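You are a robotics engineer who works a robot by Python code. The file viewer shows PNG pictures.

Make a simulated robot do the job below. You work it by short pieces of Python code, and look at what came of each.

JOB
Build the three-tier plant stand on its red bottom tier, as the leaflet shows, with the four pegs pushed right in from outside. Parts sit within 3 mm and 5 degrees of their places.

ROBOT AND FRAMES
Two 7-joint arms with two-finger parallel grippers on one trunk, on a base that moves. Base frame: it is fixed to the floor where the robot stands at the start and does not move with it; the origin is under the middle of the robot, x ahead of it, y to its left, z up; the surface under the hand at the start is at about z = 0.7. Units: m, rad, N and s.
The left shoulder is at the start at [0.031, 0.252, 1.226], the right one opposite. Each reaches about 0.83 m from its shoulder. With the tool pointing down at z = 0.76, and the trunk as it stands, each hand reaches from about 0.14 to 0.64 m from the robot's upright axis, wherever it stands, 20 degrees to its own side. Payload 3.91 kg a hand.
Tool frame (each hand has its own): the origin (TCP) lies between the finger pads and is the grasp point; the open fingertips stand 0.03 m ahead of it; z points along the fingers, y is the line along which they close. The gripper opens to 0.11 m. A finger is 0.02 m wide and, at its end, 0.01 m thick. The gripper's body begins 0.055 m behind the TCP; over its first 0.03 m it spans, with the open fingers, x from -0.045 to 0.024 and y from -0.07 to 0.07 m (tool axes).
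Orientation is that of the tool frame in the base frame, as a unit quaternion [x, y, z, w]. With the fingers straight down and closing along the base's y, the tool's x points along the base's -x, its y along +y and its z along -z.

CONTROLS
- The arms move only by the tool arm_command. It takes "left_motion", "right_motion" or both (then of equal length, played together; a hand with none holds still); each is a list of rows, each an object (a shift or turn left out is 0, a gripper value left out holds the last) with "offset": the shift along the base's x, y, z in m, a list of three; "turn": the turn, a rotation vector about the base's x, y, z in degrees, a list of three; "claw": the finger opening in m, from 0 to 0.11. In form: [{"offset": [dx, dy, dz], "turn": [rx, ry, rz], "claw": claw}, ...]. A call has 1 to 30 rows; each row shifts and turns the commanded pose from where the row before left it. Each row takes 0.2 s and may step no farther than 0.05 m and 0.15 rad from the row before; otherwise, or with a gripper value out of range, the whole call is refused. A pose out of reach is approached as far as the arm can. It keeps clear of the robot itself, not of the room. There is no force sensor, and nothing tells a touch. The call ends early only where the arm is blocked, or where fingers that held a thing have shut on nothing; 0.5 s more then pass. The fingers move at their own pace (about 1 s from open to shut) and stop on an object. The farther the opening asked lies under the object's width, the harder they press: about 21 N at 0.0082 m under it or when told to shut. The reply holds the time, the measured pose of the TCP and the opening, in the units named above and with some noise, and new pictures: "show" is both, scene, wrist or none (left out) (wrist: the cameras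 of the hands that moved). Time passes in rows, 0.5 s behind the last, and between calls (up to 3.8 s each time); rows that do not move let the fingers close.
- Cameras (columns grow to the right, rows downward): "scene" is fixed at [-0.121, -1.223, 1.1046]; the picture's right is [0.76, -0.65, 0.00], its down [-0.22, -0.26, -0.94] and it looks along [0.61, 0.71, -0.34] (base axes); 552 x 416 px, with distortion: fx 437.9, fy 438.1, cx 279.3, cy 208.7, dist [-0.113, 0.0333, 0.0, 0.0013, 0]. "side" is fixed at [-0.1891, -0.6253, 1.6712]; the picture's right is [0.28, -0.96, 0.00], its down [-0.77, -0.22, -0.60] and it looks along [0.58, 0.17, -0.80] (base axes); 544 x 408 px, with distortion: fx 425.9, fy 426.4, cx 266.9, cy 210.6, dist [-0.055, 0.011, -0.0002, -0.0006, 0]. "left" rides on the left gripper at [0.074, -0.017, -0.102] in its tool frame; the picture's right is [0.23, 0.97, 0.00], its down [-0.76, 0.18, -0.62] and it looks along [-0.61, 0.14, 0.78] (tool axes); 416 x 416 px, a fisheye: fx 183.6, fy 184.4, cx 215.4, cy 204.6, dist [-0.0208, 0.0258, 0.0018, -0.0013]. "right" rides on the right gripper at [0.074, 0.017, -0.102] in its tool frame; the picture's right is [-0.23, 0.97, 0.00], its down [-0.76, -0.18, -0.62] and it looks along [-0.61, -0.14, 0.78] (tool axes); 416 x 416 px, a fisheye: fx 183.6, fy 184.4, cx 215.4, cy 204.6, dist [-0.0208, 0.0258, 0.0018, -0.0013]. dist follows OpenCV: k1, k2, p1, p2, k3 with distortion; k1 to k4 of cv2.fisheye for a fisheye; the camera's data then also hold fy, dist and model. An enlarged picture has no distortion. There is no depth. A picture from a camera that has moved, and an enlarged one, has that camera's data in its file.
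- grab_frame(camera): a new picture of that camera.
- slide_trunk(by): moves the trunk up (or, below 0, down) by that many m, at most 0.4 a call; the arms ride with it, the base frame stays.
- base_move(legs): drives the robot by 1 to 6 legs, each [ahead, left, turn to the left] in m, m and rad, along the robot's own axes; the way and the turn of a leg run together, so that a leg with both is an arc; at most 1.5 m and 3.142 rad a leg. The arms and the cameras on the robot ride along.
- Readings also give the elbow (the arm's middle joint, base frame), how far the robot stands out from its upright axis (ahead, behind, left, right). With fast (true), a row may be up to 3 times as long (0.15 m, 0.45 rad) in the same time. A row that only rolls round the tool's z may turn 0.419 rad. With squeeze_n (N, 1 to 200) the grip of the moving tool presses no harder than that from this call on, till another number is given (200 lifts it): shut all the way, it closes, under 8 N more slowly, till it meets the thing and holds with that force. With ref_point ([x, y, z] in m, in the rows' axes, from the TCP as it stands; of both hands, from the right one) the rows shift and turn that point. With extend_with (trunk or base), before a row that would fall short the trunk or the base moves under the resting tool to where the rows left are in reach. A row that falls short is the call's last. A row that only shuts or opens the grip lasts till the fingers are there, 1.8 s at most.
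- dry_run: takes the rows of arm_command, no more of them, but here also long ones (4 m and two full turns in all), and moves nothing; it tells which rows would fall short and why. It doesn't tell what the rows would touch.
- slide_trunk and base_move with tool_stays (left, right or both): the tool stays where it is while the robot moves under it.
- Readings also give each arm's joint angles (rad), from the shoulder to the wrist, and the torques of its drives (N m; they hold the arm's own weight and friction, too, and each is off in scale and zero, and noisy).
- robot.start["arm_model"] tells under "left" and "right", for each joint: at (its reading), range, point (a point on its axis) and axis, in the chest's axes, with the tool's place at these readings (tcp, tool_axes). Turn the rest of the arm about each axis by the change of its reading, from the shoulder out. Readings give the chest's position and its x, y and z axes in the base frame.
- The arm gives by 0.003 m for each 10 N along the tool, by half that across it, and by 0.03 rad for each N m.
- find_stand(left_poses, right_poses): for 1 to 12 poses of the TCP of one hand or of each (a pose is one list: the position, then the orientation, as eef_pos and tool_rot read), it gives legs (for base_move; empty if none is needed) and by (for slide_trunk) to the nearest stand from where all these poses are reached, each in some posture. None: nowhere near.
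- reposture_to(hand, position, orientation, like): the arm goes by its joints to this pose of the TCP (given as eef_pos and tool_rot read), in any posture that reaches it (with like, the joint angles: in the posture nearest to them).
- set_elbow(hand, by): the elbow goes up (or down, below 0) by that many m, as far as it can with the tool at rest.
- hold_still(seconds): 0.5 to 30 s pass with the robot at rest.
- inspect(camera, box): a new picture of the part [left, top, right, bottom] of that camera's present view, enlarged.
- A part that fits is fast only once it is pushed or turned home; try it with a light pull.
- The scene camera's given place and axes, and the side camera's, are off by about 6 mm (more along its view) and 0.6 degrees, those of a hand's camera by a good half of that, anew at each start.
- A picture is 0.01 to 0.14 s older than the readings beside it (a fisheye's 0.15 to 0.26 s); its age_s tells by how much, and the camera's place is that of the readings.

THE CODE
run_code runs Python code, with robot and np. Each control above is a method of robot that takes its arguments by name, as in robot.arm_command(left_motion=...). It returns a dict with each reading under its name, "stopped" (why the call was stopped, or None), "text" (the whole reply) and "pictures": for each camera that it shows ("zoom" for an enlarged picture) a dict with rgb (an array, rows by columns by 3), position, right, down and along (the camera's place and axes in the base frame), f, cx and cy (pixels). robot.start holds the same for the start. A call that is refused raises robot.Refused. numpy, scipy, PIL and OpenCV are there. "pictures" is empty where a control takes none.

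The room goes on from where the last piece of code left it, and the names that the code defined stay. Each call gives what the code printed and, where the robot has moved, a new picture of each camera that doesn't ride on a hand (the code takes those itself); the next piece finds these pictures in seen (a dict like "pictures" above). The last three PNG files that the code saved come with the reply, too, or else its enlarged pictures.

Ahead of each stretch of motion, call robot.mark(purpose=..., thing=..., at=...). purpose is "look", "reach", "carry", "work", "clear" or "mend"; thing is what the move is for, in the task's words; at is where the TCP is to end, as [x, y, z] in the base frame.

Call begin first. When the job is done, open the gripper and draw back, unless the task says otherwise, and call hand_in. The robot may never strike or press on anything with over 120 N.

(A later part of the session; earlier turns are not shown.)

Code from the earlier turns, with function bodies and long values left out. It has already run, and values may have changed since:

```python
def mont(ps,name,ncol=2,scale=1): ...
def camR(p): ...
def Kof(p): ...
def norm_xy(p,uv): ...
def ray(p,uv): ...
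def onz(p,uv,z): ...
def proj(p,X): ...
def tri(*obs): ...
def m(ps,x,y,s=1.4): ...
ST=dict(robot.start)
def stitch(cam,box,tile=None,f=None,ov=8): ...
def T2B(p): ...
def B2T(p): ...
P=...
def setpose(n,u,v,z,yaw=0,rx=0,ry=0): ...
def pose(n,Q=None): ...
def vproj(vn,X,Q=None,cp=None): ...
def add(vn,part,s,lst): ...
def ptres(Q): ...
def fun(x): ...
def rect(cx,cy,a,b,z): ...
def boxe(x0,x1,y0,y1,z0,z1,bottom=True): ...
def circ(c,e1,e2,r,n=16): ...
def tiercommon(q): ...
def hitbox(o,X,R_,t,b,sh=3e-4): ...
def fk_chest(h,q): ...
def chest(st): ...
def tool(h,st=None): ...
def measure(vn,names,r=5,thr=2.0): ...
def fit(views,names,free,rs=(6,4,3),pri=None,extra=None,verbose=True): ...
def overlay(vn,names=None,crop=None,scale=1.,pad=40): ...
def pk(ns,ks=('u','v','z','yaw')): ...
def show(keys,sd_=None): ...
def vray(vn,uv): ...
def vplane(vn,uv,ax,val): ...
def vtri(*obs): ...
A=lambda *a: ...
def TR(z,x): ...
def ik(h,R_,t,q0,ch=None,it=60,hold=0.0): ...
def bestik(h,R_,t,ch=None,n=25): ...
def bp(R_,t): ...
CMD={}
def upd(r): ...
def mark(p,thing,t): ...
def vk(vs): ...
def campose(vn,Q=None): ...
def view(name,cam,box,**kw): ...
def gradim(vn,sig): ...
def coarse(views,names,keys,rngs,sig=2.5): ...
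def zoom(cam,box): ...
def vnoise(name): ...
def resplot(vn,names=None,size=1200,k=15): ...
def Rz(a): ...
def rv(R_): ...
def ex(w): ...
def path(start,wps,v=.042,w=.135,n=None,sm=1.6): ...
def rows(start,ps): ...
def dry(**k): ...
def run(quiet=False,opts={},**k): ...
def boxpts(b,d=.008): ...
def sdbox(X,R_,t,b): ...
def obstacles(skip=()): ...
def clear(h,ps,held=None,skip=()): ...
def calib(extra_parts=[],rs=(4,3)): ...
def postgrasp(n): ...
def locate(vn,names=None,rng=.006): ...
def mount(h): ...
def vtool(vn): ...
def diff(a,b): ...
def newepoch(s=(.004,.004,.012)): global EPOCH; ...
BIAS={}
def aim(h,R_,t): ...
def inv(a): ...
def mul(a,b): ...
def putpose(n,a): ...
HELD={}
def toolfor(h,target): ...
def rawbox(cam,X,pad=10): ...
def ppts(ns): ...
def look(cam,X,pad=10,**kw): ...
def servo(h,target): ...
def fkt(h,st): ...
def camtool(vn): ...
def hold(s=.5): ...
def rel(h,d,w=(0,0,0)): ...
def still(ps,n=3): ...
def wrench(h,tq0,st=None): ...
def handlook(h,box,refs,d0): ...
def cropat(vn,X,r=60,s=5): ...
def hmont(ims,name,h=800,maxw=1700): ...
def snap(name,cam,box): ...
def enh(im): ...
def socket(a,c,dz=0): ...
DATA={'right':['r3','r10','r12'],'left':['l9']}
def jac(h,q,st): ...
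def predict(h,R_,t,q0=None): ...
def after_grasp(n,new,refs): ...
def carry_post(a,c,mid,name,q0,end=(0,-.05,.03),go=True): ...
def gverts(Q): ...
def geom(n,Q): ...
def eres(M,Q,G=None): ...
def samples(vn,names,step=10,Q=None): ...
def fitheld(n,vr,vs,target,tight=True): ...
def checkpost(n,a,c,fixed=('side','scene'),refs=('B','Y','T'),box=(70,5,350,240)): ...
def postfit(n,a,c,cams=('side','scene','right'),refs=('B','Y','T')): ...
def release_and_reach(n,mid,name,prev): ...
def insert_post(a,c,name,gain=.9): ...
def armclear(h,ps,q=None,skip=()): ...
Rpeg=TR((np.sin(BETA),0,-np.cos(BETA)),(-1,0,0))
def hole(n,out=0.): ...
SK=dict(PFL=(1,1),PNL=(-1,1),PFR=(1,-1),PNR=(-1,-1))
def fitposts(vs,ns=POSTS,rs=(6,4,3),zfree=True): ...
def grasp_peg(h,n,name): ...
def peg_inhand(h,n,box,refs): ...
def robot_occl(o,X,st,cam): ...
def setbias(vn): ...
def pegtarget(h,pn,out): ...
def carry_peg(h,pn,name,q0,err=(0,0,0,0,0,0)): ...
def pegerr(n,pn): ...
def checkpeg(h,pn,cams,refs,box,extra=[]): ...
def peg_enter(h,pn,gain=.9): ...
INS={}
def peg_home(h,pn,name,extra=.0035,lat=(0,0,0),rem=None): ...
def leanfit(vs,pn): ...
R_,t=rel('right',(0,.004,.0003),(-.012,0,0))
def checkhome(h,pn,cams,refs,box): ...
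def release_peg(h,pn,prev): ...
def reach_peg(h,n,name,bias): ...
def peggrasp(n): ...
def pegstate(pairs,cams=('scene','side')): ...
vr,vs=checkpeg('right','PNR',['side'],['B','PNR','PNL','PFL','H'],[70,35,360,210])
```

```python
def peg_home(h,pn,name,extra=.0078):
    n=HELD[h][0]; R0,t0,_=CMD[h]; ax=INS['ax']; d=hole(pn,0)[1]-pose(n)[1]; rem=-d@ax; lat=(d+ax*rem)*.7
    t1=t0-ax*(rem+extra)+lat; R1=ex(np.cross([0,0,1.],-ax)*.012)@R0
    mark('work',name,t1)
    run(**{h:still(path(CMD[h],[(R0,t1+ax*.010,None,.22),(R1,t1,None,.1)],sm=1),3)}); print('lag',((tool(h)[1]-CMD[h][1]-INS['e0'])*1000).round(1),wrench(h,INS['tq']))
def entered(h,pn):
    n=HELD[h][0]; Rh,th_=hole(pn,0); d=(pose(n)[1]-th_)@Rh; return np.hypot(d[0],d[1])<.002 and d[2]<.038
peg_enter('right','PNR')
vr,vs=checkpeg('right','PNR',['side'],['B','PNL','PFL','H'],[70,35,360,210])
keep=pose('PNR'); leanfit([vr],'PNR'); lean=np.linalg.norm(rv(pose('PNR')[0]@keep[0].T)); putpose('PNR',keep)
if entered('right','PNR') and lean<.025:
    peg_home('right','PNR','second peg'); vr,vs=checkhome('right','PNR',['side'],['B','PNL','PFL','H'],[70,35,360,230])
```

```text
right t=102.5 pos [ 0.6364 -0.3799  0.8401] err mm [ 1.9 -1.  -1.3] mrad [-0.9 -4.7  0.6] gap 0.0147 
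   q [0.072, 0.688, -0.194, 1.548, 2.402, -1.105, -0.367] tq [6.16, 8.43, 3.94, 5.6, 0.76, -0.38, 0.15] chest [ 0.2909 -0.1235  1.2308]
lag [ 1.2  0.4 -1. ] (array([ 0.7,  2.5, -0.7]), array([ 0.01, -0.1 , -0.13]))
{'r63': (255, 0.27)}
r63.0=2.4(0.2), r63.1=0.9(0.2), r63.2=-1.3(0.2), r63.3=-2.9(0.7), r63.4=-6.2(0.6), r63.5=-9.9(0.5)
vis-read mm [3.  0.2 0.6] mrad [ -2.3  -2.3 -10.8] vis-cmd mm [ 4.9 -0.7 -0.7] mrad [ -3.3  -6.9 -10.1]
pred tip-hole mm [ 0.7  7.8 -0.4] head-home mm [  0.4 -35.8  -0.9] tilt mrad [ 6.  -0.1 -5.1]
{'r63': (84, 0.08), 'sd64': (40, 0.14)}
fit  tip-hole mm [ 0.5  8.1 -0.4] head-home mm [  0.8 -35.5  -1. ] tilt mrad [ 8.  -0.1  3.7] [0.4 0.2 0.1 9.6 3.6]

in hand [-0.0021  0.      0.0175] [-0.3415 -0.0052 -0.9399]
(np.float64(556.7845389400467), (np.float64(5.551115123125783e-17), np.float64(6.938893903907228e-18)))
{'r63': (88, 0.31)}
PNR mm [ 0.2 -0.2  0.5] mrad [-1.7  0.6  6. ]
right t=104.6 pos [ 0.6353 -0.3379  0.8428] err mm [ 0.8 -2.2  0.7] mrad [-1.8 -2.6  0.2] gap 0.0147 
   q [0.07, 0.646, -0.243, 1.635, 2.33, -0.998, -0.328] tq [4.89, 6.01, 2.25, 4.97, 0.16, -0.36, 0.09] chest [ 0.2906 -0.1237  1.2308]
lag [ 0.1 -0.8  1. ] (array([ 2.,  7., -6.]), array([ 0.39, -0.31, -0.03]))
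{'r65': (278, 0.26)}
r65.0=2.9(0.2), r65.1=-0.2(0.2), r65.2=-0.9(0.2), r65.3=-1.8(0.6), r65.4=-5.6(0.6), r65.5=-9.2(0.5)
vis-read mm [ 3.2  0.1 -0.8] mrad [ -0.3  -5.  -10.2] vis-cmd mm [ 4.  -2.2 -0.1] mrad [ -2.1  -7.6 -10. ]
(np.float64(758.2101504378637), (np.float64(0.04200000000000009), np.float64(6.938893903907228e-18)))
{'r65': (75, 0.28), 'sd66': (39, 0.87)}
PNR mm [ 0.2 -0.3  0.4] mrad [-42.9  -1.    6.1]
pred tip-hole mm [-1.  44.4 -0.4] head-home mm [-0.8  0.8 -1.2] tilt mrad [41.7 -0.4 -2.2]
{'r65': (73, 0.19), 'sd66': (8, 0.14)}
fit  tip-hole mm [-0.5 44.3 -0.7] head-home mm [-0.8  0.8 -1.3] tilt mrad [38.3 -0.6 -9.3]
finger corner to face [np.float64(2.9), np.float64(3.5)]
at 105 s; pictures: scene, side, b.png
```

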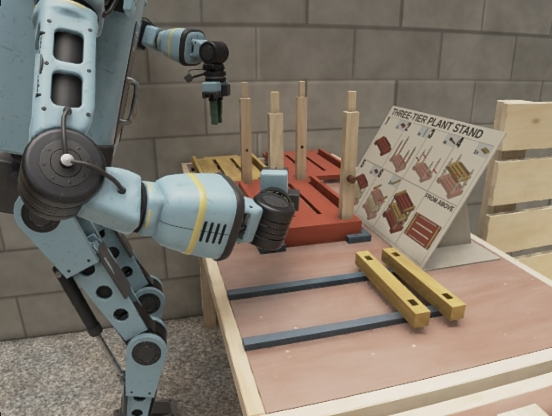

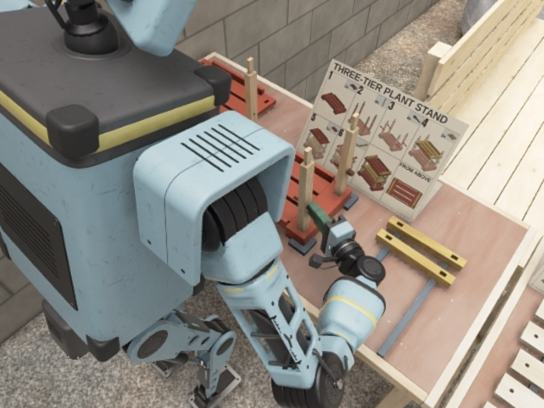

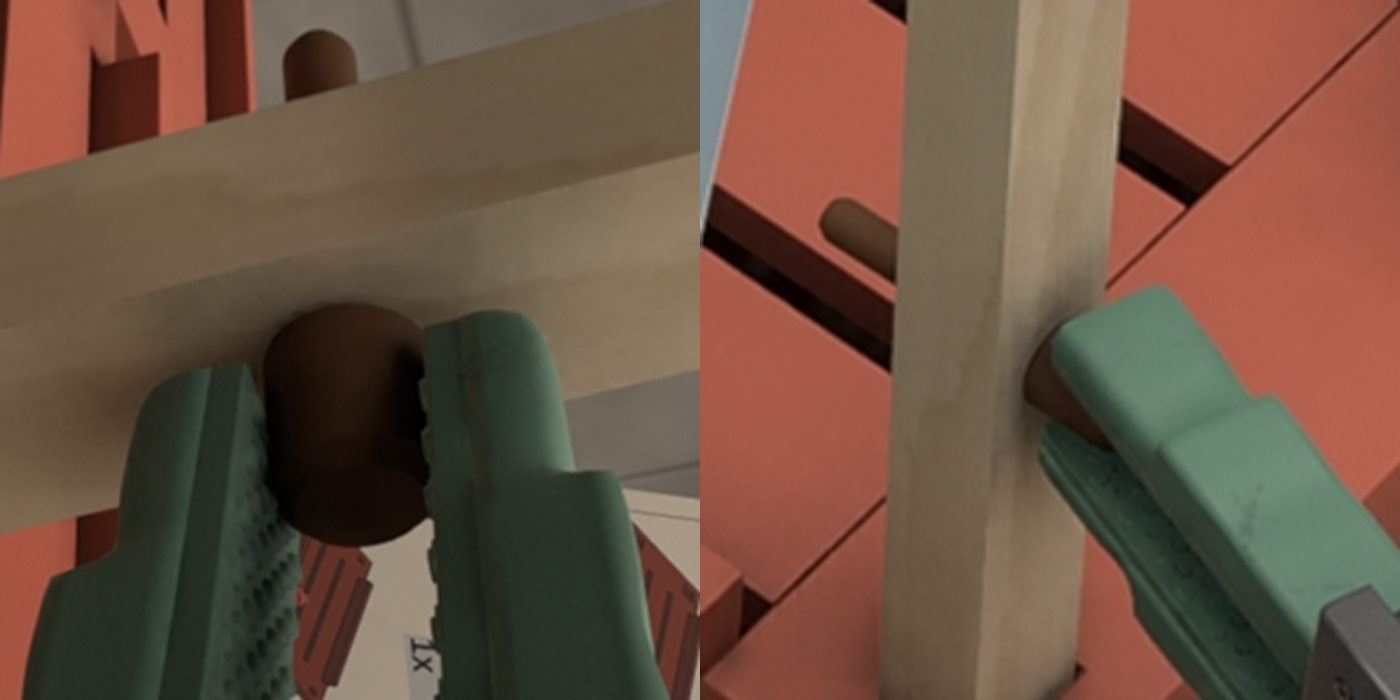

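```python
release_peg('right','PNR','second peg')
BIAS['left']=(ex(A(-.001,.001,-.005)),A(-.005,.001,.001)); Rc_,tc_=aim('left',*peggrasp('G1'))
bl=path(CMD['left'],[(Rc_,(.535,.10,.835)),(Rc_,tc_+A(0,0,.046)),(Rc_,tc_+A(0,0,.027),None,.3)],w=.145)
br=path(CMD['right'],[(None,CMD['right'][1]+A(0,-.03,0),None,.5),(None,(.655,-.46,.85))],n=len(bl))
print(clear('left',bl),clear('right',br)); armclear('left',bl); t_=dry(left=bl,right=br); assert t_.startswith('every'),t_
mark('reach','third peg',tc_); run(left=still(bl),right=still(br))
pegstate([('G3','PNR')],('side',))
vl=handlook('left',[60,80,330,240],['B','H','G1','G2','Y'],(0,0,0)); setbias(vl); print('to grasp',diff(vtool(vl),peggrasp('G1')))
hmont([overlay(vl,scale=1000),robot.grab_frame(camera='right')['pictures']['right']],'a.png',600)
```

```text
right t=106.1 pos [ 0.6333 -0.346   0.8424] err mm [-1.1 -0.4  0.3] mrad [-1.8 -2.6  0.2] gap 0.0266 
   q [0.065, 0.654, -0.227, 1.625, 2.34, -1.019, -0.333] tq [6.49, 6.98, 4.22, 5.78, 0.76, -0.5, 0.18] chest [ 0.2909 -0.1236  1.2308]
fing-G2 9@12, fing-G1 10@12 /13 rows fing-G3 5@1, fing-PNR 7@0 /13 rows
  q end [ 0.54  0.35 -1.27  2.16  0.03 -1.8   1.28] min [ 0.46  0.35 -1.27  2.16  0.03 -1.84  0.32] max [ 0.72  1.4  -0.82  2.47  1.21 -1.32  1.28] elbow [0.4  0.22 0.92] upper-wall 22@0, fore-wall 22@0
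left t=109.4 pos [ 0.5346 -0.0772  0.8087] err mm [0.7 1.4 1.9] mrad [-3.1  5.5  0.8] gap 0.0269 
   q [0.522, 0.344, -1.248, 2.166, 0.021, -1.808, 1.264] tq [4.73, -2.46, 1.18, 4.92, -0.54, -0.03, 0.06] chest [ 0.291  -0.1235  1.2306]
right t=109.4 pos [ 0.6547 -0.4603  0.849 ] err mm [-0.3 -0.3 -1. ] mrad [-1.8 -2.6  0.2] gap 0.0266 
   q [0.148, 0.761, -0.131, 1.354, 2.461, -1.293, -0.37] tq [7.41, 10.08, 4.9, 5.12, 0.89, -0.36, 0.2] chest [ 0.291  -0.1235  1.2306]
(np.float64(393.5107428094638), (np.float64(5.551115123125783e-17), np.float64(0.0050000000000000044)))
{'sd67': (48, 0.18)}
PNR mm [-0.2  0.3  0.4] mrad [ 0.  -1.9 -5. ]
{'sd67': (48, 0.1)}
G3 tip-hole mm [ 0.9 45.4 -1.3] head-home mm [ 0.9  1.8 -1.2] tilt mrad [-1.5  0.   3.9] [ 7.   3.9 10.5 13.6 17.5]
{'l68': (299, 0.29)}
l68.0=5.6(0.1), l68.1=0.4(0.1), l68.2=0.7(0.1), l68.3=-4.7(0.4), l68.4=-1.0(0.8), l68.5=-8.5(0.6)
vis-read mm [ 5.5 -0.7 -1.2] mrad [-4.6 -2.5 -7.4] vis-cmd mm [6.2 0.7 0.7] mrad [-7.7  3.  -6.7]
to grasp mm [11.2 -0.3 26.7] mrad [-6.7  2.  -1.7]
at 109 s; pictures: scene, side, b.png, a.png
```

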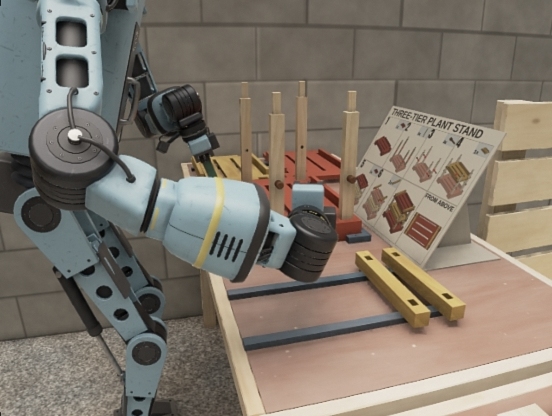

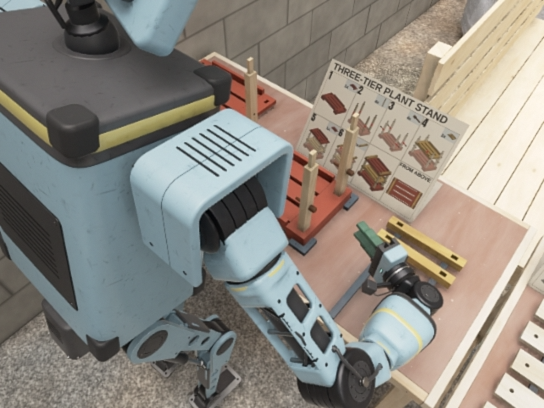

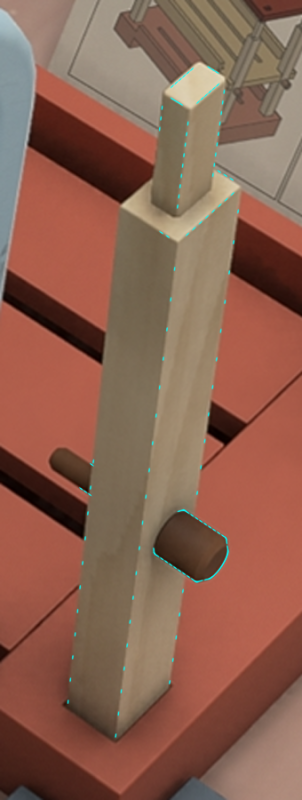

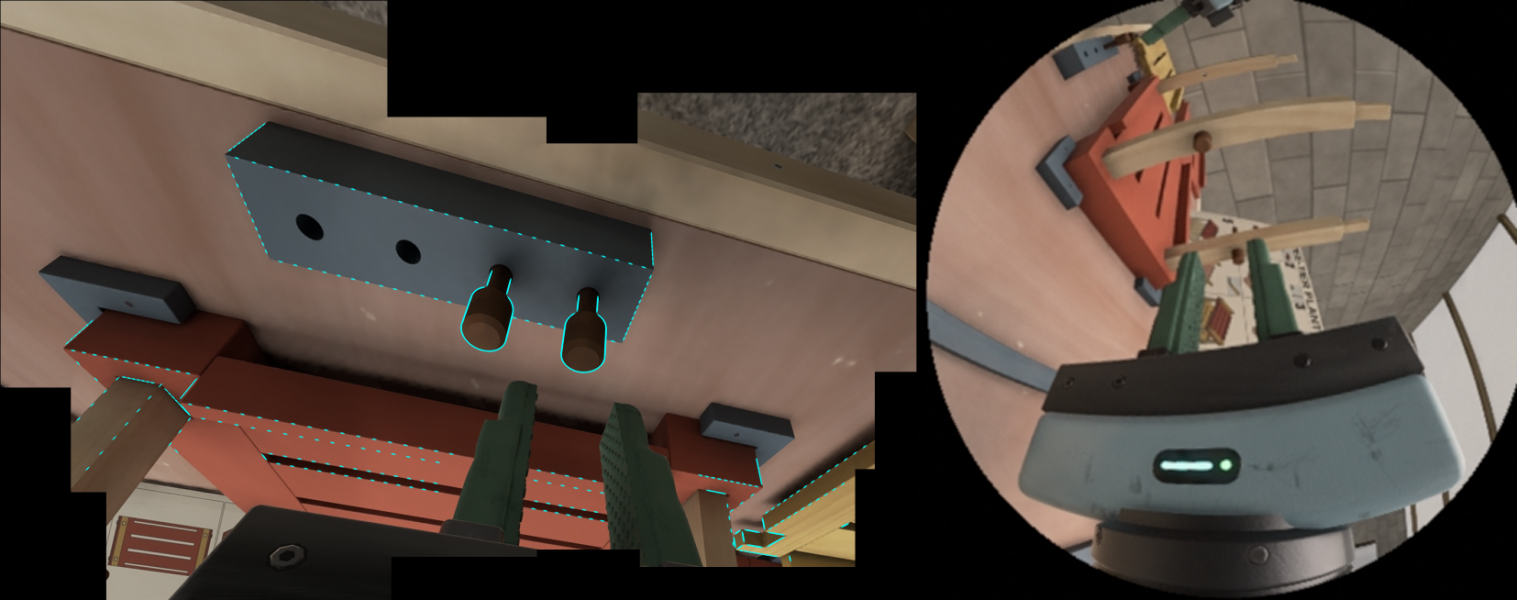

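```python
putpose('G3',pegtarget('right','PNR',0)); DATA['left']=[vl]
def jac(h,q,st):
    Rc,tc=chest(st); Rn,tn,pts,ax=fk_chest(h,q); J=np.r_[Rc@np.cross(ax,tn-pts).T,Rc@ax.T]; r=Rc@tn; Rt=Rc@Rn
    Bm=np.eye(6); Bm[:3,3:]=np.cross(np.eye(3),r).T
    Tm=np.zeros((6,6)); Tm[:3,:3]=Rt; Tm[3:,3:]=Rt
    own=np.c_[J*.001,Tm*A(.001,.001,.0015,.002,.002,.002)]
    return np.c_[Bm*A(.006,.006,.004,.004,.004,.012),own*(h=='left'),own*(h=='right')]
def grasp_peg(h,n,name):
    Rc_,tc_=aim(h,*peggrasp(n)); c=path(CMD[h],[(Rc_,tc_+A(0,0,.017),None,.3),(Rc_,tc_,None,.25)],sm=1)
    mark('reach',name,tc_); run(**{h:c+[(Rc_,tc_,0.)]*2})
def peg_inhand(h,n,box,refs):
    vr=handlook(h,box,refs,ST['off_'+h]); old=pose(n); setbias(vr); print('grasp err',diff(vtool(vr),peggrasp(n)))
    sd_=fit([vr],[n],pk([n],('u','v','z','rx','ry')),rs=(8,5,3,2),pri={n+'.z':(P[n+'.z'],.0003),n+'.ry':(0,.01)}); print('moved',diff(pose(n),old),(np.array(list(sd_.values()))*1000).round(1))
    P[n+'.yaw']=0.; HELD[h]=(n,*mul(inv(vtool(vr)),pose(n))); print(HELD[h][2],HELD[h][1][:,2])
    hmont([overlay(vr,[n],crop=True,pad=70,scale=600)],'a.png',500); return vr
grasp_peg('left','G1','third peg')
vl=peg_inhand('left','G1',[60,80,330,240],['B','H','G2','Y'])
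assert .013<ST['left_finger_gap']<.017 and .011<HELD['left'][2][2]<.019
carry_peg('left','PFL','third peg',[.65,.48,-.24,.9,2.2,-1.34,-.3],err=(0,.001,-.001,0,-.002,0))
hmont([robot.grab_frame(camera=c)['pictures'][c] for c in('left','right')],'c.png',600)
```

```text
left t=111.2 pos [ 0.5214 -0.0785  0.7801] err mm [-1.1 -0.1 -0.1] mrad [1.1 3.5 0.6] gap 0.0147 
   q [0.482, 0.353, -1.283, 2.107, -0.033, -1.737, 1.285] tq [4.54, -2.84, 0.65, 5.4, -0.53, -0.12, 0.02] chest [ 0.291  -0.1236  1.2306]
{'l69': (168, 0.24)}
l69.0=5.8(0.2), l69.1=1.1(0.1), l69.2=0.0(0.2), l69.3=-4.9(0.6), l69.4=-0.9(1.4), l69.5=-9.4(0.9)
vis-read mm [ 6.5  0.  -1.2] mrad [-5.7 -1.4 -9.3] vis-cmd mm [ 5.4 -0.1 -1.2] mrad [-4.6  2.1 -8.7]
grasp err mm [-0.9 -0.8 -1.9] mrad [ 3.1 -0.9 -2. ]
{'l69': (58, 0.14)}
moved mm [ 0.3 -0.3  0. ] mrad [ 2.3  0.9 -0. ] [0.4 0.2 0.3 5.8 9.8]
[-0.0028  0.0005  0.0141] [-0.3437  0.0009 -0.9391]
predicted vis-read [ 6.8 -2.8 -1.1 -3.5 -2.1 -6.5] q [ 0.69  0.43 -0.27  0.88  2.18 -1.34 -0.32] rms 0.18
held-holder -14@0, held-H -12@0, held-table 9@0, held-PFL 10@19, fing-G2 18@0, held-G2 20@0, held-PNL 21@12, fing-holder 21@0, fing-H 24@0 /20 rows
  q end [ 1.39  0.68 -2.21  0.94  0.78  1.24  2.11] min [ 0.25  0.34 -2.34  0.92 -0.03 -1.88  1.04] max [ 1.54  1.34 -0.91  2.42  0.86  1.27  2.13] elbow [0.55 0.32 1.09] upper-wall 28@10, fore-wall 28@10, fore-Y 30@19
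left t=116.8 pos [0.7968 0.1269 0.8451] err mm [-2.1  1.2  1.1] mrad [5.9 5.8 3.8] gap 0.0147 
   q [0.644, 0.438, -0.22, 0.949, 2.138, -1.323, -0.272] tq [12.3, 6.08, 2.32, 4.47, 0.66, -0.45, 0.03] chest [ 0.2908 -0.1236  1.231 ]
elbow [0.4451 0.2662 0.956 ]
at 117 s; pictures: scene, side, a.png, c.png
```

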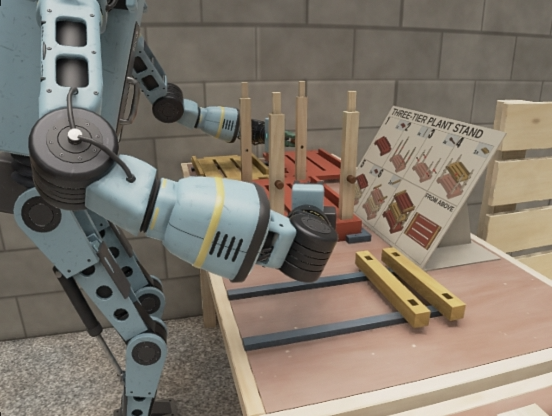

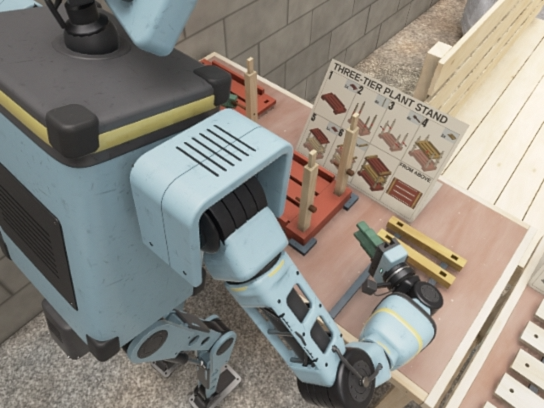

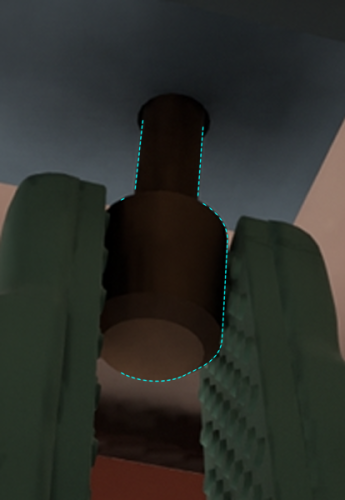

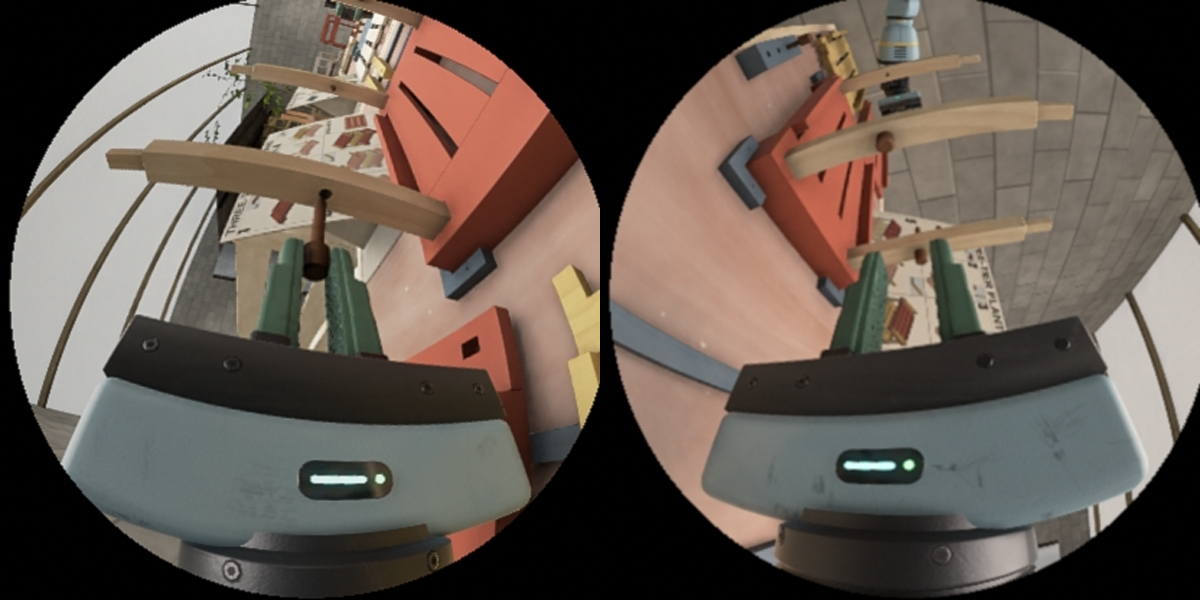

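```python
vl,vs=checkpeg('left','PFL',['scene'],['B','PFL','PFR','T'],[65,35,360,250]); DATA['left'].append(vl)
```

```text
{'l70': (276, 0.5)}
l70.0=9.0(0.1), l70.1=-2.4(0.1), l70.2=1.6(0.1), l70.3=-0.3(0.4), l70.4=3.9(0.4), l70.5=-8.8(0.3)
vis-read mm [ 9.3 -2.9  0.1] mrad [-5.3  1.8 -7.3] vis-cmd mm [ 7.2 -1.7  1.2] mrad [ 0.6  7.6 -3.5]
pred tip-hole mm [0.6 8.1 3. ] head-home mm [ 0.4 51.7  3.1] tilt mrad [ 3.9 -0.   3.1]
{'l70': (106, 0.22), 'sc71': (20, 0.23)}
fit  tip-hole mm [1.2 7.5 2.7] head-home mm [ 0.6 51.1  3. ] tilt mrad [ 7.5 -0.1 10.2] [0.2 0.2 0.1 3.5 2.7]

in hand [-0.0028  0.0005  0.0148] [-0.337  -0.0026 -0.9415]
at 117 s; pictures: b.png
```

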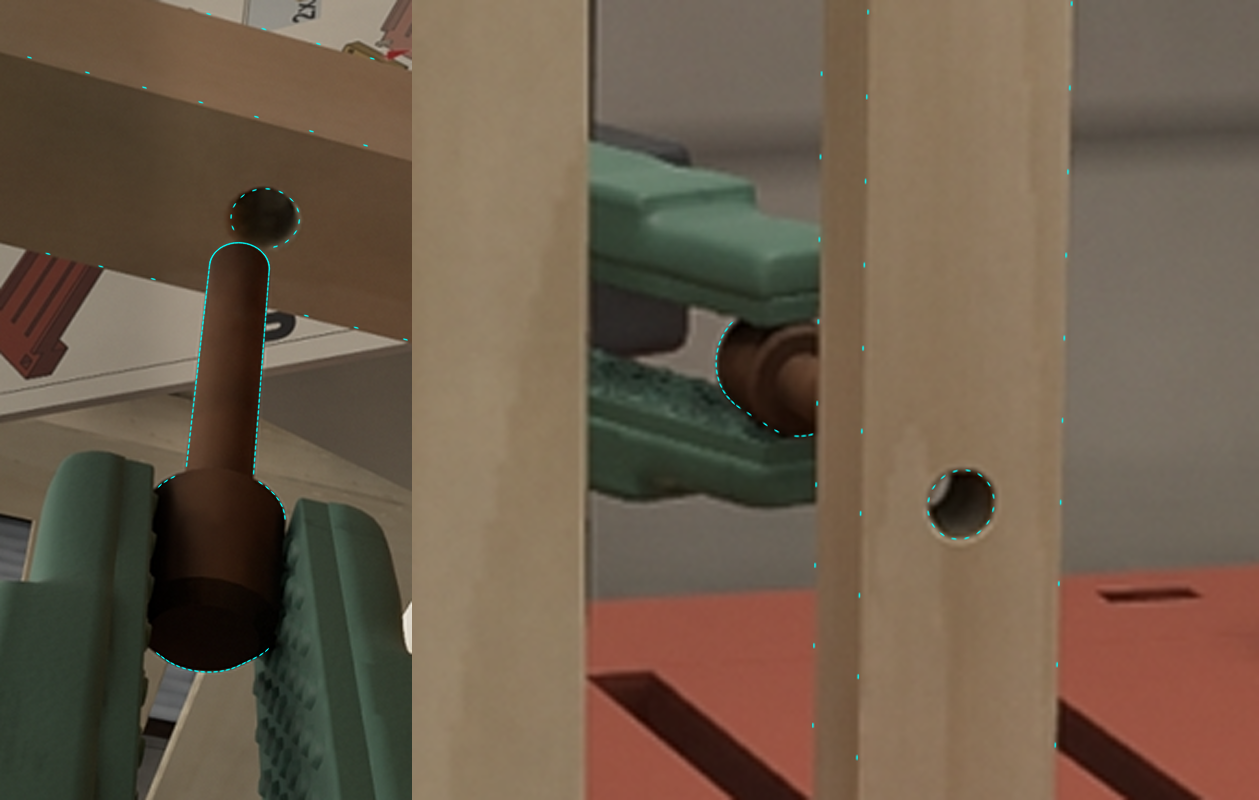

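```python
def do_peg(h,pn,name,refs,box,cams):
    peg_enter(h,pn)
    vr,vs=checkpeg(h,pn,cams,refs,box)
    keep=pose(pn); leanfit([vr],pn); lean=np.linalg.norm(rv(pose(pn)[0]@keep[0].T)); putpose(pn,keep)
    if entered(h,pn) and lean<.025:
        peg_home(h,pn,name); return checkhome(h,pn,cams,refs,box)
do_peg('left','PFL','third peg',['B','PFR','T'],[65,35,360,250],['scene'])
```

```text
left t=118.7 pos [0.7975 0.1115 0.8417] err mm [-0.6  1.2  0.5] mrad [-3.8  1.2 -1.8] gap 0.0147 
   q [0.646, 0.41, -0.227, 0.944, 2.131, -1.319, -0.283] tq [11.98, 4.68, 1.61, 4.55, 0.37, -0.54, 0.02] chest [ 0.2907 -0.1235  1.231 ]
lag [ 1.5  0.  -0.6] (array([ 0.8, -2.2, -1.2]), array([ 0.02, -0.01, -0.17]))
{'l72': (179, 0.35)}
l72.0=8.1(0.1), l72.1=-1.5(0.1), l72.2=1.6(0.1), l72.3=0.6(0.4), l72.4=3.7(0.6), l72.5=-8.1(0.3)
vis-read mm [ 7.9 -3.4  0.5] mrad [-0.9  1.9 -6.3] vis-cmd mm [ 7.3 -2.2  1.1] mrad [-4.7  3.  -8.1]
pred tip-hole mm [-0.1 -8.6  0.5] head-home mm [-0.  35.   0.2] tilt mrad [-3.   0.  -1.5]
{'l72': (73, 0.15), 'sc73': (17, 0.39)}
fit  tip-hole mm [-0.5 -8.5  0.6] head-home mm [-0.  35.   0.3] tilt mrad [-3.2  0.  -8.6] [ 0.3  0.2  0.1 16.1  4.3]

in hand [-0.0028  0.0005  0.0148] [-0.3436 -0.0024 -0.9391]
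(np.float64(591.9764643890329), (np.float64(-0.035999999999999976), np.float64(6.938893903907228e-18)))
{'l72': (86, 0.27)}
PFL mm [0.6 0.6 0.3] mrad [36.  -5.1 -8.3]
at 119 s; pictures: scene, side, b.png
```

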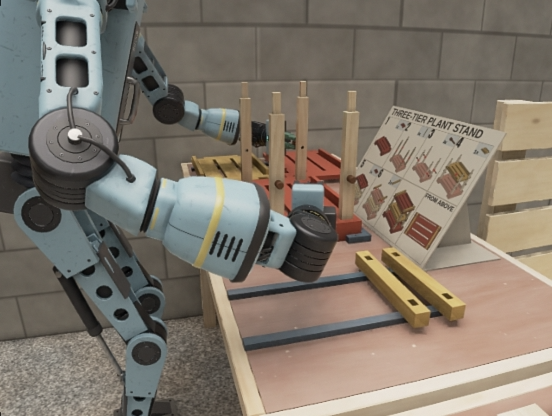

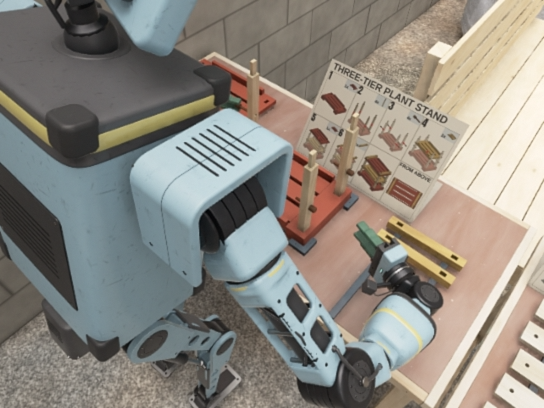

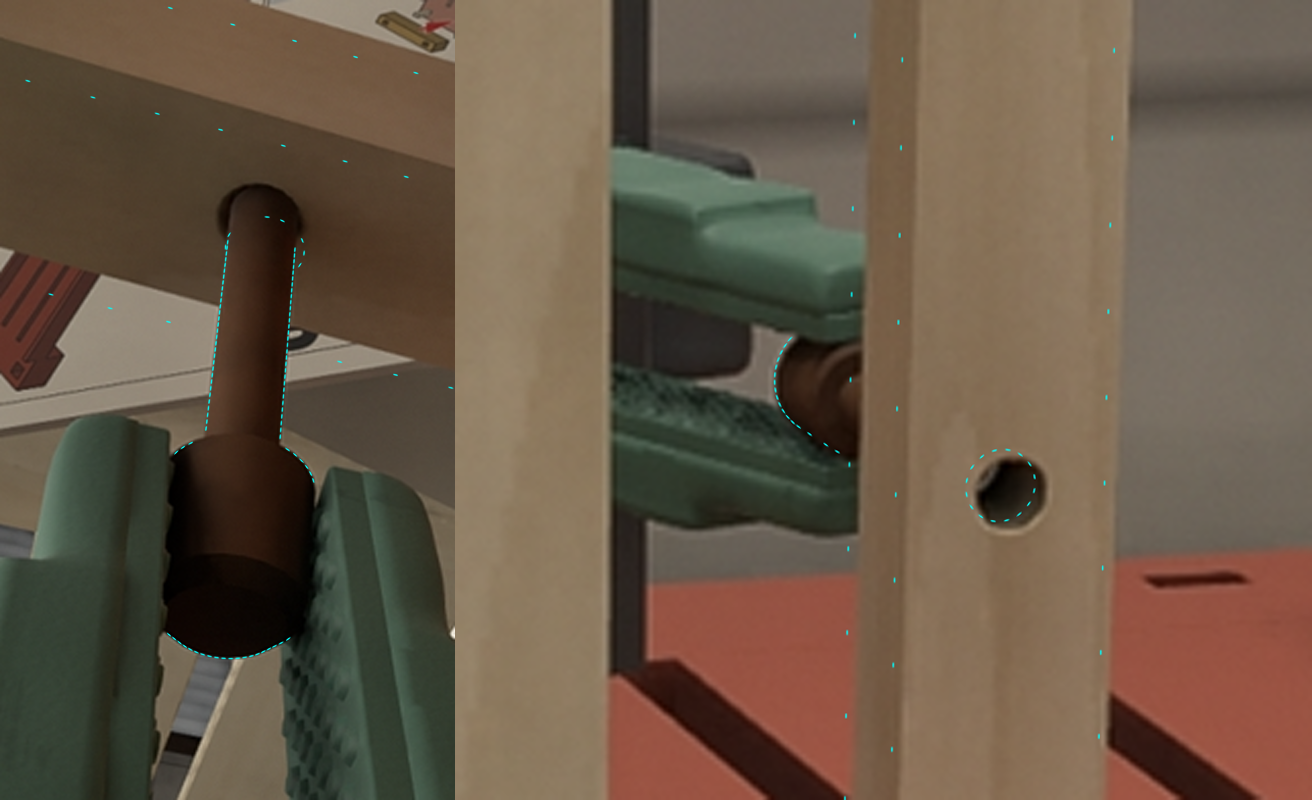

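```python
h='left';pn='PFL';n='G1'; R0,t0,_=CMD[h]; ax=INS['ax']; t1=t0-ax*(.035+.0078)+A(0,0,.0003); R1=ex(np.cross([0,0,1.],-ax)*.018)@R0
mark('work','third peg',t1)
run(left=still(path(CMD[h],[(R1,t0-ax*.008+A(0,0,.0008),None,.12),(R1,t1+ax*.010,None,.2),(R1,t1,None,.1)],sm=1),3)); print('lag',((tool(h)[1]-CMD[h][1]-INS['e0'])*1000).round(1),wrench(h,INS['tq']))
checkhome(h,pn,['scene'],['B','PFR','T'],[65,35,360,250])
```

```text
left t=121.0 pos [0.7954 0.0707 0.8428] err mm [-2.3  3.2  1.2] mrad [-6.   0.2  5.2] gap 0.0147 
   q [0.611, 0.382, -0.279, 1.054, 2.112, -1.203, -0.25] tq [9.68, 2.66, -0.31, 4.16, -0.46, -0.38, 0.03] chest [ 0.2904 -0.1232  1.2309]
lag [-0.1  2.   0. ] (array([-2.4, -7.4, -2.8]), array([0.59, 0.2 , 0.69]))
{'l74': (179, 0.36)}
l74.0=9.0(0.2), l74.1=-3.1(0.1), l74.2=0.8(0.2), l74.3=-0.1(0.6), l74.4=2.4(0.6), l74.5=-7.0(0.5)
vis-read mm [ 8.1 -4.6  0.1] mrad [-0.2  1.5 -8.7] vis-cmd mm [ 5.8 -1.4  1.3] mrad [-6.3  1.7 -3.5]
(np.float64(834.7788374683914), (np.float64(-0.03899999999999998), np.float64(0.010000000000000009)))
{'l74': (81, 0.36), 'sc75': (61, 0.32)}
PFL mm [0.5 0.6 0.7] mrad [ 44.8 -11.2  -6. ]
pred tip-hole mm [ -0.5 -44.7  -0.8] head-home mm [-0.4 -1.2 -1. ] tilt mrad [-35.    0.5   2.3]
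{'l74': (57, 0.32), 'sc75': (31, 0.13)}
fit  tip-hole mm [ -1.1 -44.7  -0.5] head-home mm [-0.5 -1.1 -1. ] tilt mrad [-39.    1.   -6.3]
finger corner to face [np.float64(0.3), np.float64(-0.3)]
at 121 s; pictures: scene, side, b.png
```

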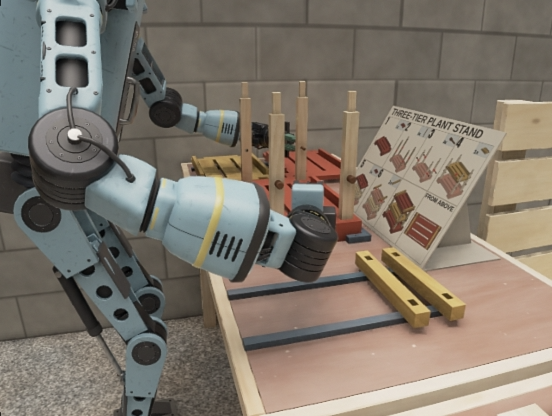

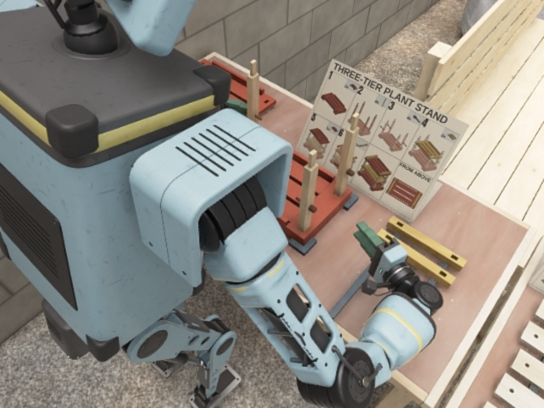

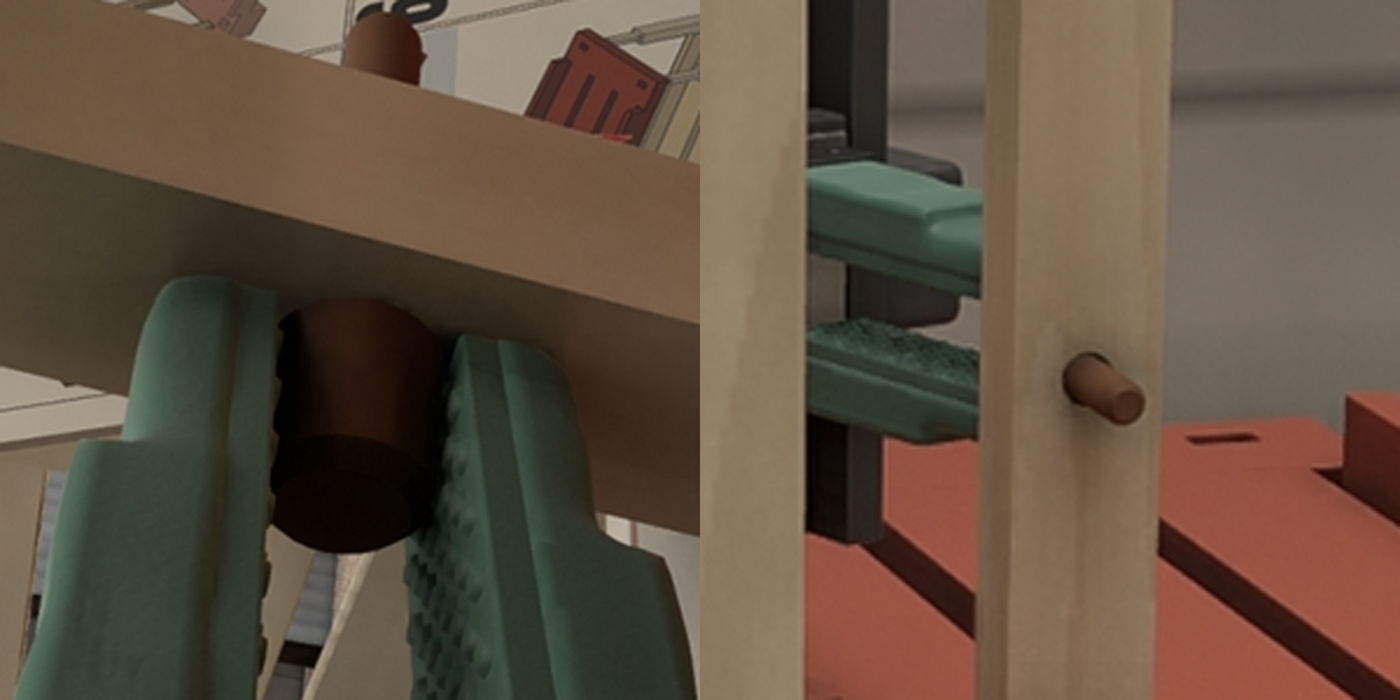

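```python
release_peg('left','PFL','third peg')
reach_peg('left','G2','fourth peg',(ex(A(-.005,.002,-.008)),A(.0055,0,-.001)))
vl=handlook('left',[60,80,330,240],['B','H','G2','Y'],(.005,0,0)); setbias(vl); print('to grasp',diff(vtool(vl),peggrasp('G2'))); DATA['left'].append(vl)
assert np.linalg.norm((vtool(vl)[1]-peggrasp('G2')[1])[:2])<.006
grasp_peg('left','G2','fourth peg')
vl=peg_inhand('left','G2',[60,80,360,240],['B','H','Y'])
assert .013<ST['left_finger_gap']<.017 and .011<HELD['left'][2][2]<.019
carry_peg('left','PNL','fourth peg',[.07,.7,-.18,1.53,2.4,-1.13,-.37],err=(-.001,.001,.001,0,.002,0))
vl,vs=checkpeg('left','PNL',['scene'],['B','PNL','PNR','PFR','H'],[65,35,360,250]); DATA['left'].append(vl)
```

```text
left t=122.5 pos [0.7956 0.0775 0.8422] err mm [-2.2  0.1  0.6] mrad [-6.   0.2  5.2] gap 0.0267 
   q [0.616, 0.389, -0.272, 1.04, 2.115, -1.22, -0.255] tq [11.55, 4.92, 2.16, 4.78, 0.57, -0.39, 0.05] chest [ 0.2908 -0.1236  1.2309]
fing-G1 5@0, fing-G2 11@16, fing-PFL 14@0 /17 rows
  q end [ 0.22  0.11 -1.03  2.1  -0.3  -1.79  0.94] min [-0.25  0.1  -1.03  1.03 -0.3  -1.84 -0.26] max [ 0.62  0.98 -0.18  2.4   2.14 -0.59  0.94] elbow [0.31 0.14 0.89] fore-Y 30@0
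left t=126.7 pos [ 0.5208 -0.1125  0.807 ] err mm [-2.1  1.3 -0.9] mrad [ 0.5 -2.3  0.7] gap 0.0267 
   q [0.248, 0.127, -1.058, 2.098, -0.269, -1.794, 0.972] tq [1.9, -4.79, -0.69, 5.7, -0.49, 0.11, 0.03] chest [ 0.291  -0.1236  1.2305]
{'l76': (217, 0.25)}
l76.0=5.1(0.1), l76.1=1.4(0.1), l76.2=-0.2(0.2), l76.3=-4.3(0.5), l76.4=-1.3(0.9), l76.5=-8.0(0.7)
vis-read mm [ 7.5 -0.2 -1.7] mrad [-5.6  0.8 -9.5] vis-cmd mm [ 5.4  1.1 -2.6] mrad [-5.1 -1.5 -8.8]
to grasp mm [-0.1  1.1 24.4] mrad [-0.1 -3.5 -0.8]
left t=128.5 pos [ 0.5205 -0.1136  0.7841] err mm [-2.5  1.2  0.6] mrad [2.9 1.2 0.7] gap 0.0148 
   q [0.234, 0.134, -1.056, 2.039, -0.269, -1.728, 0.988] tq [2.18, -5.38, -0.75, 5.73, -0.52, 0.03, 0.06] chest [ 0.291  -0.1236  1.2305]
{'l77': (119, 0.19)}
l77.0=4.6(0.2), l77.1=2.2(0.2), l77.2=0.1(0.2), l77.3=-2.2(0.5), l77.4=0.1(1.3), l77.5=-7.2(0.7)
vis-read mm [ 7.1 -0.8 -0.2] mrad [-6.4 -0.7 -9.7] vis-cmd mm [4.6 0.4 0.4] mrad [-3.4  0.5 -8.9]
grasp err mm [-0.8 -0.6  3. ] mrad [ 1.7  1.9 -0.1]
{'l77': (58, 0.15)}
moved mm [ 0.1 -0.2  0. ] mrad [ 2.1  0.9 -0. ] [0.4 0.2 0.3 5.8 9.8]
[-0.001   0.0004  0.0186] [-0.341  -0.0004 -0.94  ]
predicted vis-read [ 8.8 -1.6 -0.2 -4.6  0.9 -7.6] q [ 0.12  0.68 -0.22  1.53  2.38 -1.12 -0.35] rms 0.71
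held-holder -16@0, held-H -13@0, held-table 7@0, held-PNL 9@18, fing-holder 24@0 /19 rows
  q end [ 0.11  0.74 -0.28  1.55  2.46 -1.07 -0.41] min [-0.21  0.11 -1.06  1.53 -0.27 -1.86 -0.43] max [ 0.26  1.17 -0.23  2.4   2.49 -0.36  0.99] elbow [0.3  0.35 0.97] upper-wall 45@10, fore-wall 45@10, fore-Y 29@15
left t=133.4 pos [0.637  0.1312 0.8429] err mm [-1.   0.4  1.3] mrad [2.1 1.6 3.1] gap 0.0148 
   q [0.091, 0.705, -0.227, 1.555, 2.409, -1.087, -0.377] tq [4.33, 9.14, 3.62, 4.15, 0.57, -0.52, -0.02] chest [ 0.2909 -0.1235  1.2308]
elbow [0.2932 0.3389 0.9692]
{'l78': (305, 0.4)}
l78.0=9.3(0.1), l78.1=-1.0(0.1), l78.2=0.3(0.2), l78.3=-2.3(0.5), l78.4=5.0(0.4), l78.5=-8.6(0.3)
vis-read mm [ 7.8 -1.9 -0.3] mrad [ -2.6   2.5 -10.4] vis-cmd mm [ 6.8 -1.5  1. ] mrad [-0.5  4.1 -7.3]
pred tip-hole mm [-1.   7.1 -0.2] head-home mm [-1.  50.7  0.1] tilt mrad [ 4.1 -0.1  0.3]
{'l78': (105, 0.17), 'sc79': (16, 0.21)}
fit  tip-hole mm [-0.2  6.7  0.1] head-home mm [-1.4 50.2  0.1] tilt mrad [-1.   0.  18.2] [0.3 0.2 0.1 4.6 2.7]

in hand [-0.0005  0.0005  0.0189] [-0.3241  0.0047 -0.946 ]
at 133 s; pictures: scene, side, a.png, b.png
```

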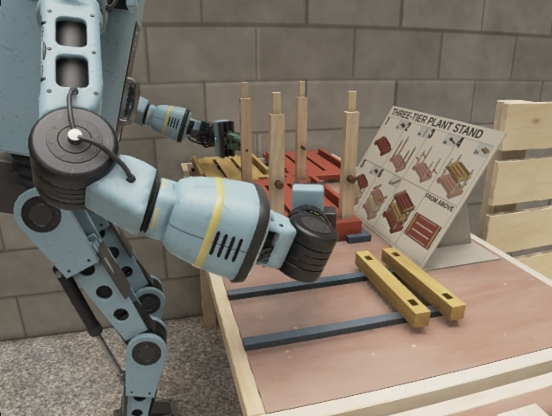

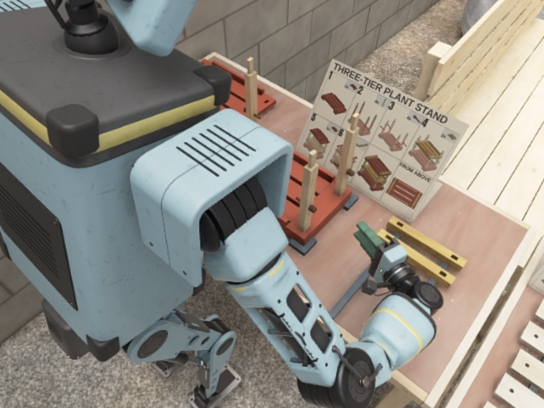

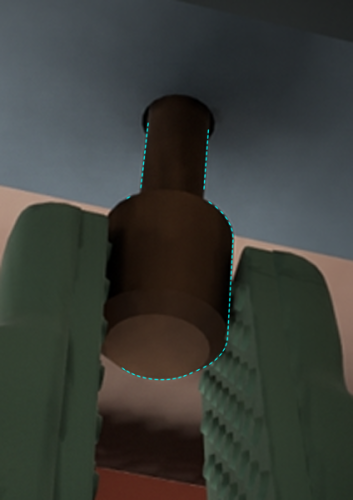

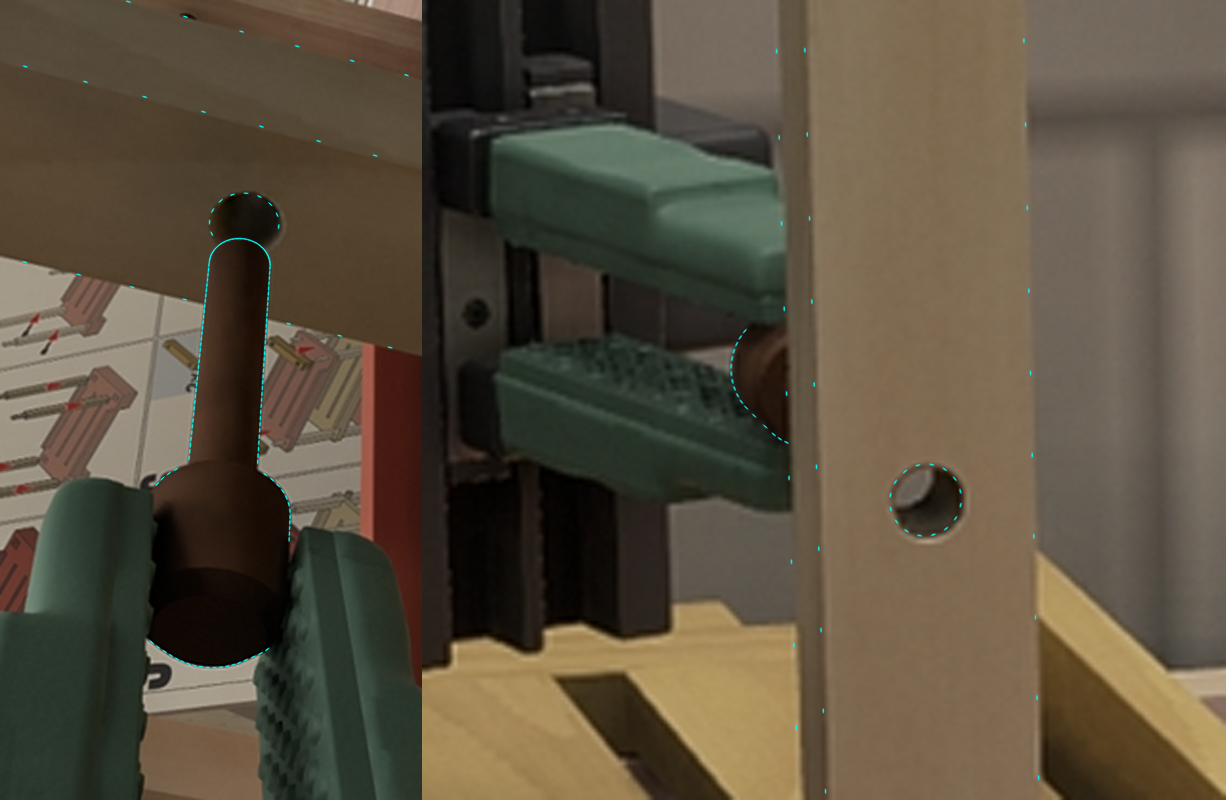

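```python
P['G2.yaw']-=.009; P['G2.u']+=.0002; P['G2.z']+=.0003; HELD['left']=('G2',*mul(inv(vtool(vl)),pose('G2')))
def do_peg(h,pn,name,refs,box,cams):
    peg_enter(h,pn)
    vr,vs=checkpeg(h,pn,cams,refs,box)
    if entered(h,pn):
        peg_home(h,pn,name); return checkhome(h,pn,cams,refs,box)
do_peg('left','PNL','fourth peg',['B','PNR','PFR','H'],[65,35,360,250],['scene'])
```

```text
left t=135.3 pos [0.6373 0.1169 0.8425] err mm [-1.5  0.7  1.2] mrad [ 1.4  1.6 -1.8] gap 0.0148 
   q [0.105, 0.7, -0.26, 1.576, 2.4, -1.056, -0.372] tq [4.86, 8.19, 3.27, 4.3, 0.55, -0.53, 0.02] chest [ 0.2912 -0.1236  1.2302]
lag [-0.5  0.3 -0.1] (array([ 2.8, -1.7, -1.6]), array([-0.27, -0.05, -0.42]))
{'l80': (232, 0.38)}
l80.0=8.6(0.2), l80.1=-1.0(0.2), l80.2=0.5(0.2), l80.3=-3.0(0.7), l80.4=3.5(0.6), l80.5=-9.0(0.5)
vis-read mm [ 8.3 -2.4 -0. ] mrad [-1.7  2.1 -7.3] vis-cmd mm [ 6.7 -1.7  1.2] mrad [-0.3  3.7 -9.1]
pred tip-hole mm [-0.3 -8.2  0.2] head-home mm [-0.3 35.4  0.2] tilt mrad [-0.1  0.   1. ]
{'l80': (76, 0.15), 'sc81': (13, 0.15)}
fit  tip-hole mm [-0.5 -8.2 -0. ] head-home mm [-0.5 35.4 -0.1] tilt mrad [-0.6  0.  -0.2] [ 0.3  0.2  0.1 15.6  4. ]

in hand [-0.0006  0.0004  0.0188] [-0.3337  0.0051 -0.9427]
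left t=137.4 pos [0.6378 0.0754 0.8421] err mm [-0.8  2.5  0.7] mrad [-6.3 -1.1  2.4] gap 0.0148 
   q [0.117, 0.649, -0.311, 1.637, 2.332, -0.965, -0.34] tq [3.35, 6.38, 1.86, 4.45, -0.06, -0.57, -0.01] chest [ 0.2911 -0.1233  1.2303]
lag [ 0.2  2.1 -0.5] (array([ 1. , -6.3, -2.8]), array([ 0.12,  0.04, -0.04]))
{'l82': (265, 0.34)}
l82.0=8.6(0.2), l82.1=-2.0(0.1), l82.2=0.5(0.2), l82.3=-2.8(0.6), l82.4=2.2(0.5), l82.5=-9.1(0.4)
vis-read mm [ 8.1 -2.3  0.3] mrad [ -1.3   1.6 -10.8] vis-cmd mm [7.2 0.2 1. ] mrad [-7.6  0.5 -8.3]
(np.float64(831.2832948202444), (np.float64(-0.035999999999999976), np.float64(6.938893903907228e-18)))
{'l82': (76, 0.35), 'sc83': (65, 0.2)}
PNL mm [0.5 0.9 0.2] mrad [42.3 -1.  -4.8]
pred tip-hole mm [  0.1 -44.9  -0.4] head-home mm [-0.  -1.3 -1. ] tilt mrad [-38.2   0.4   5.6]
{'l82': (59, 0.19), 'sc83': (28, 0.45)}
fit  tip-hole mm [  0.1 -44.1  -0.6] head-home mm [-1.  -0.5 -0.9] tilt mrad [-32.6  -0.3  19.9]
finger corner to face [np.float64(4.8), np.float64(4.2)]
at 137 s; pictures: scene, side, b.png
```

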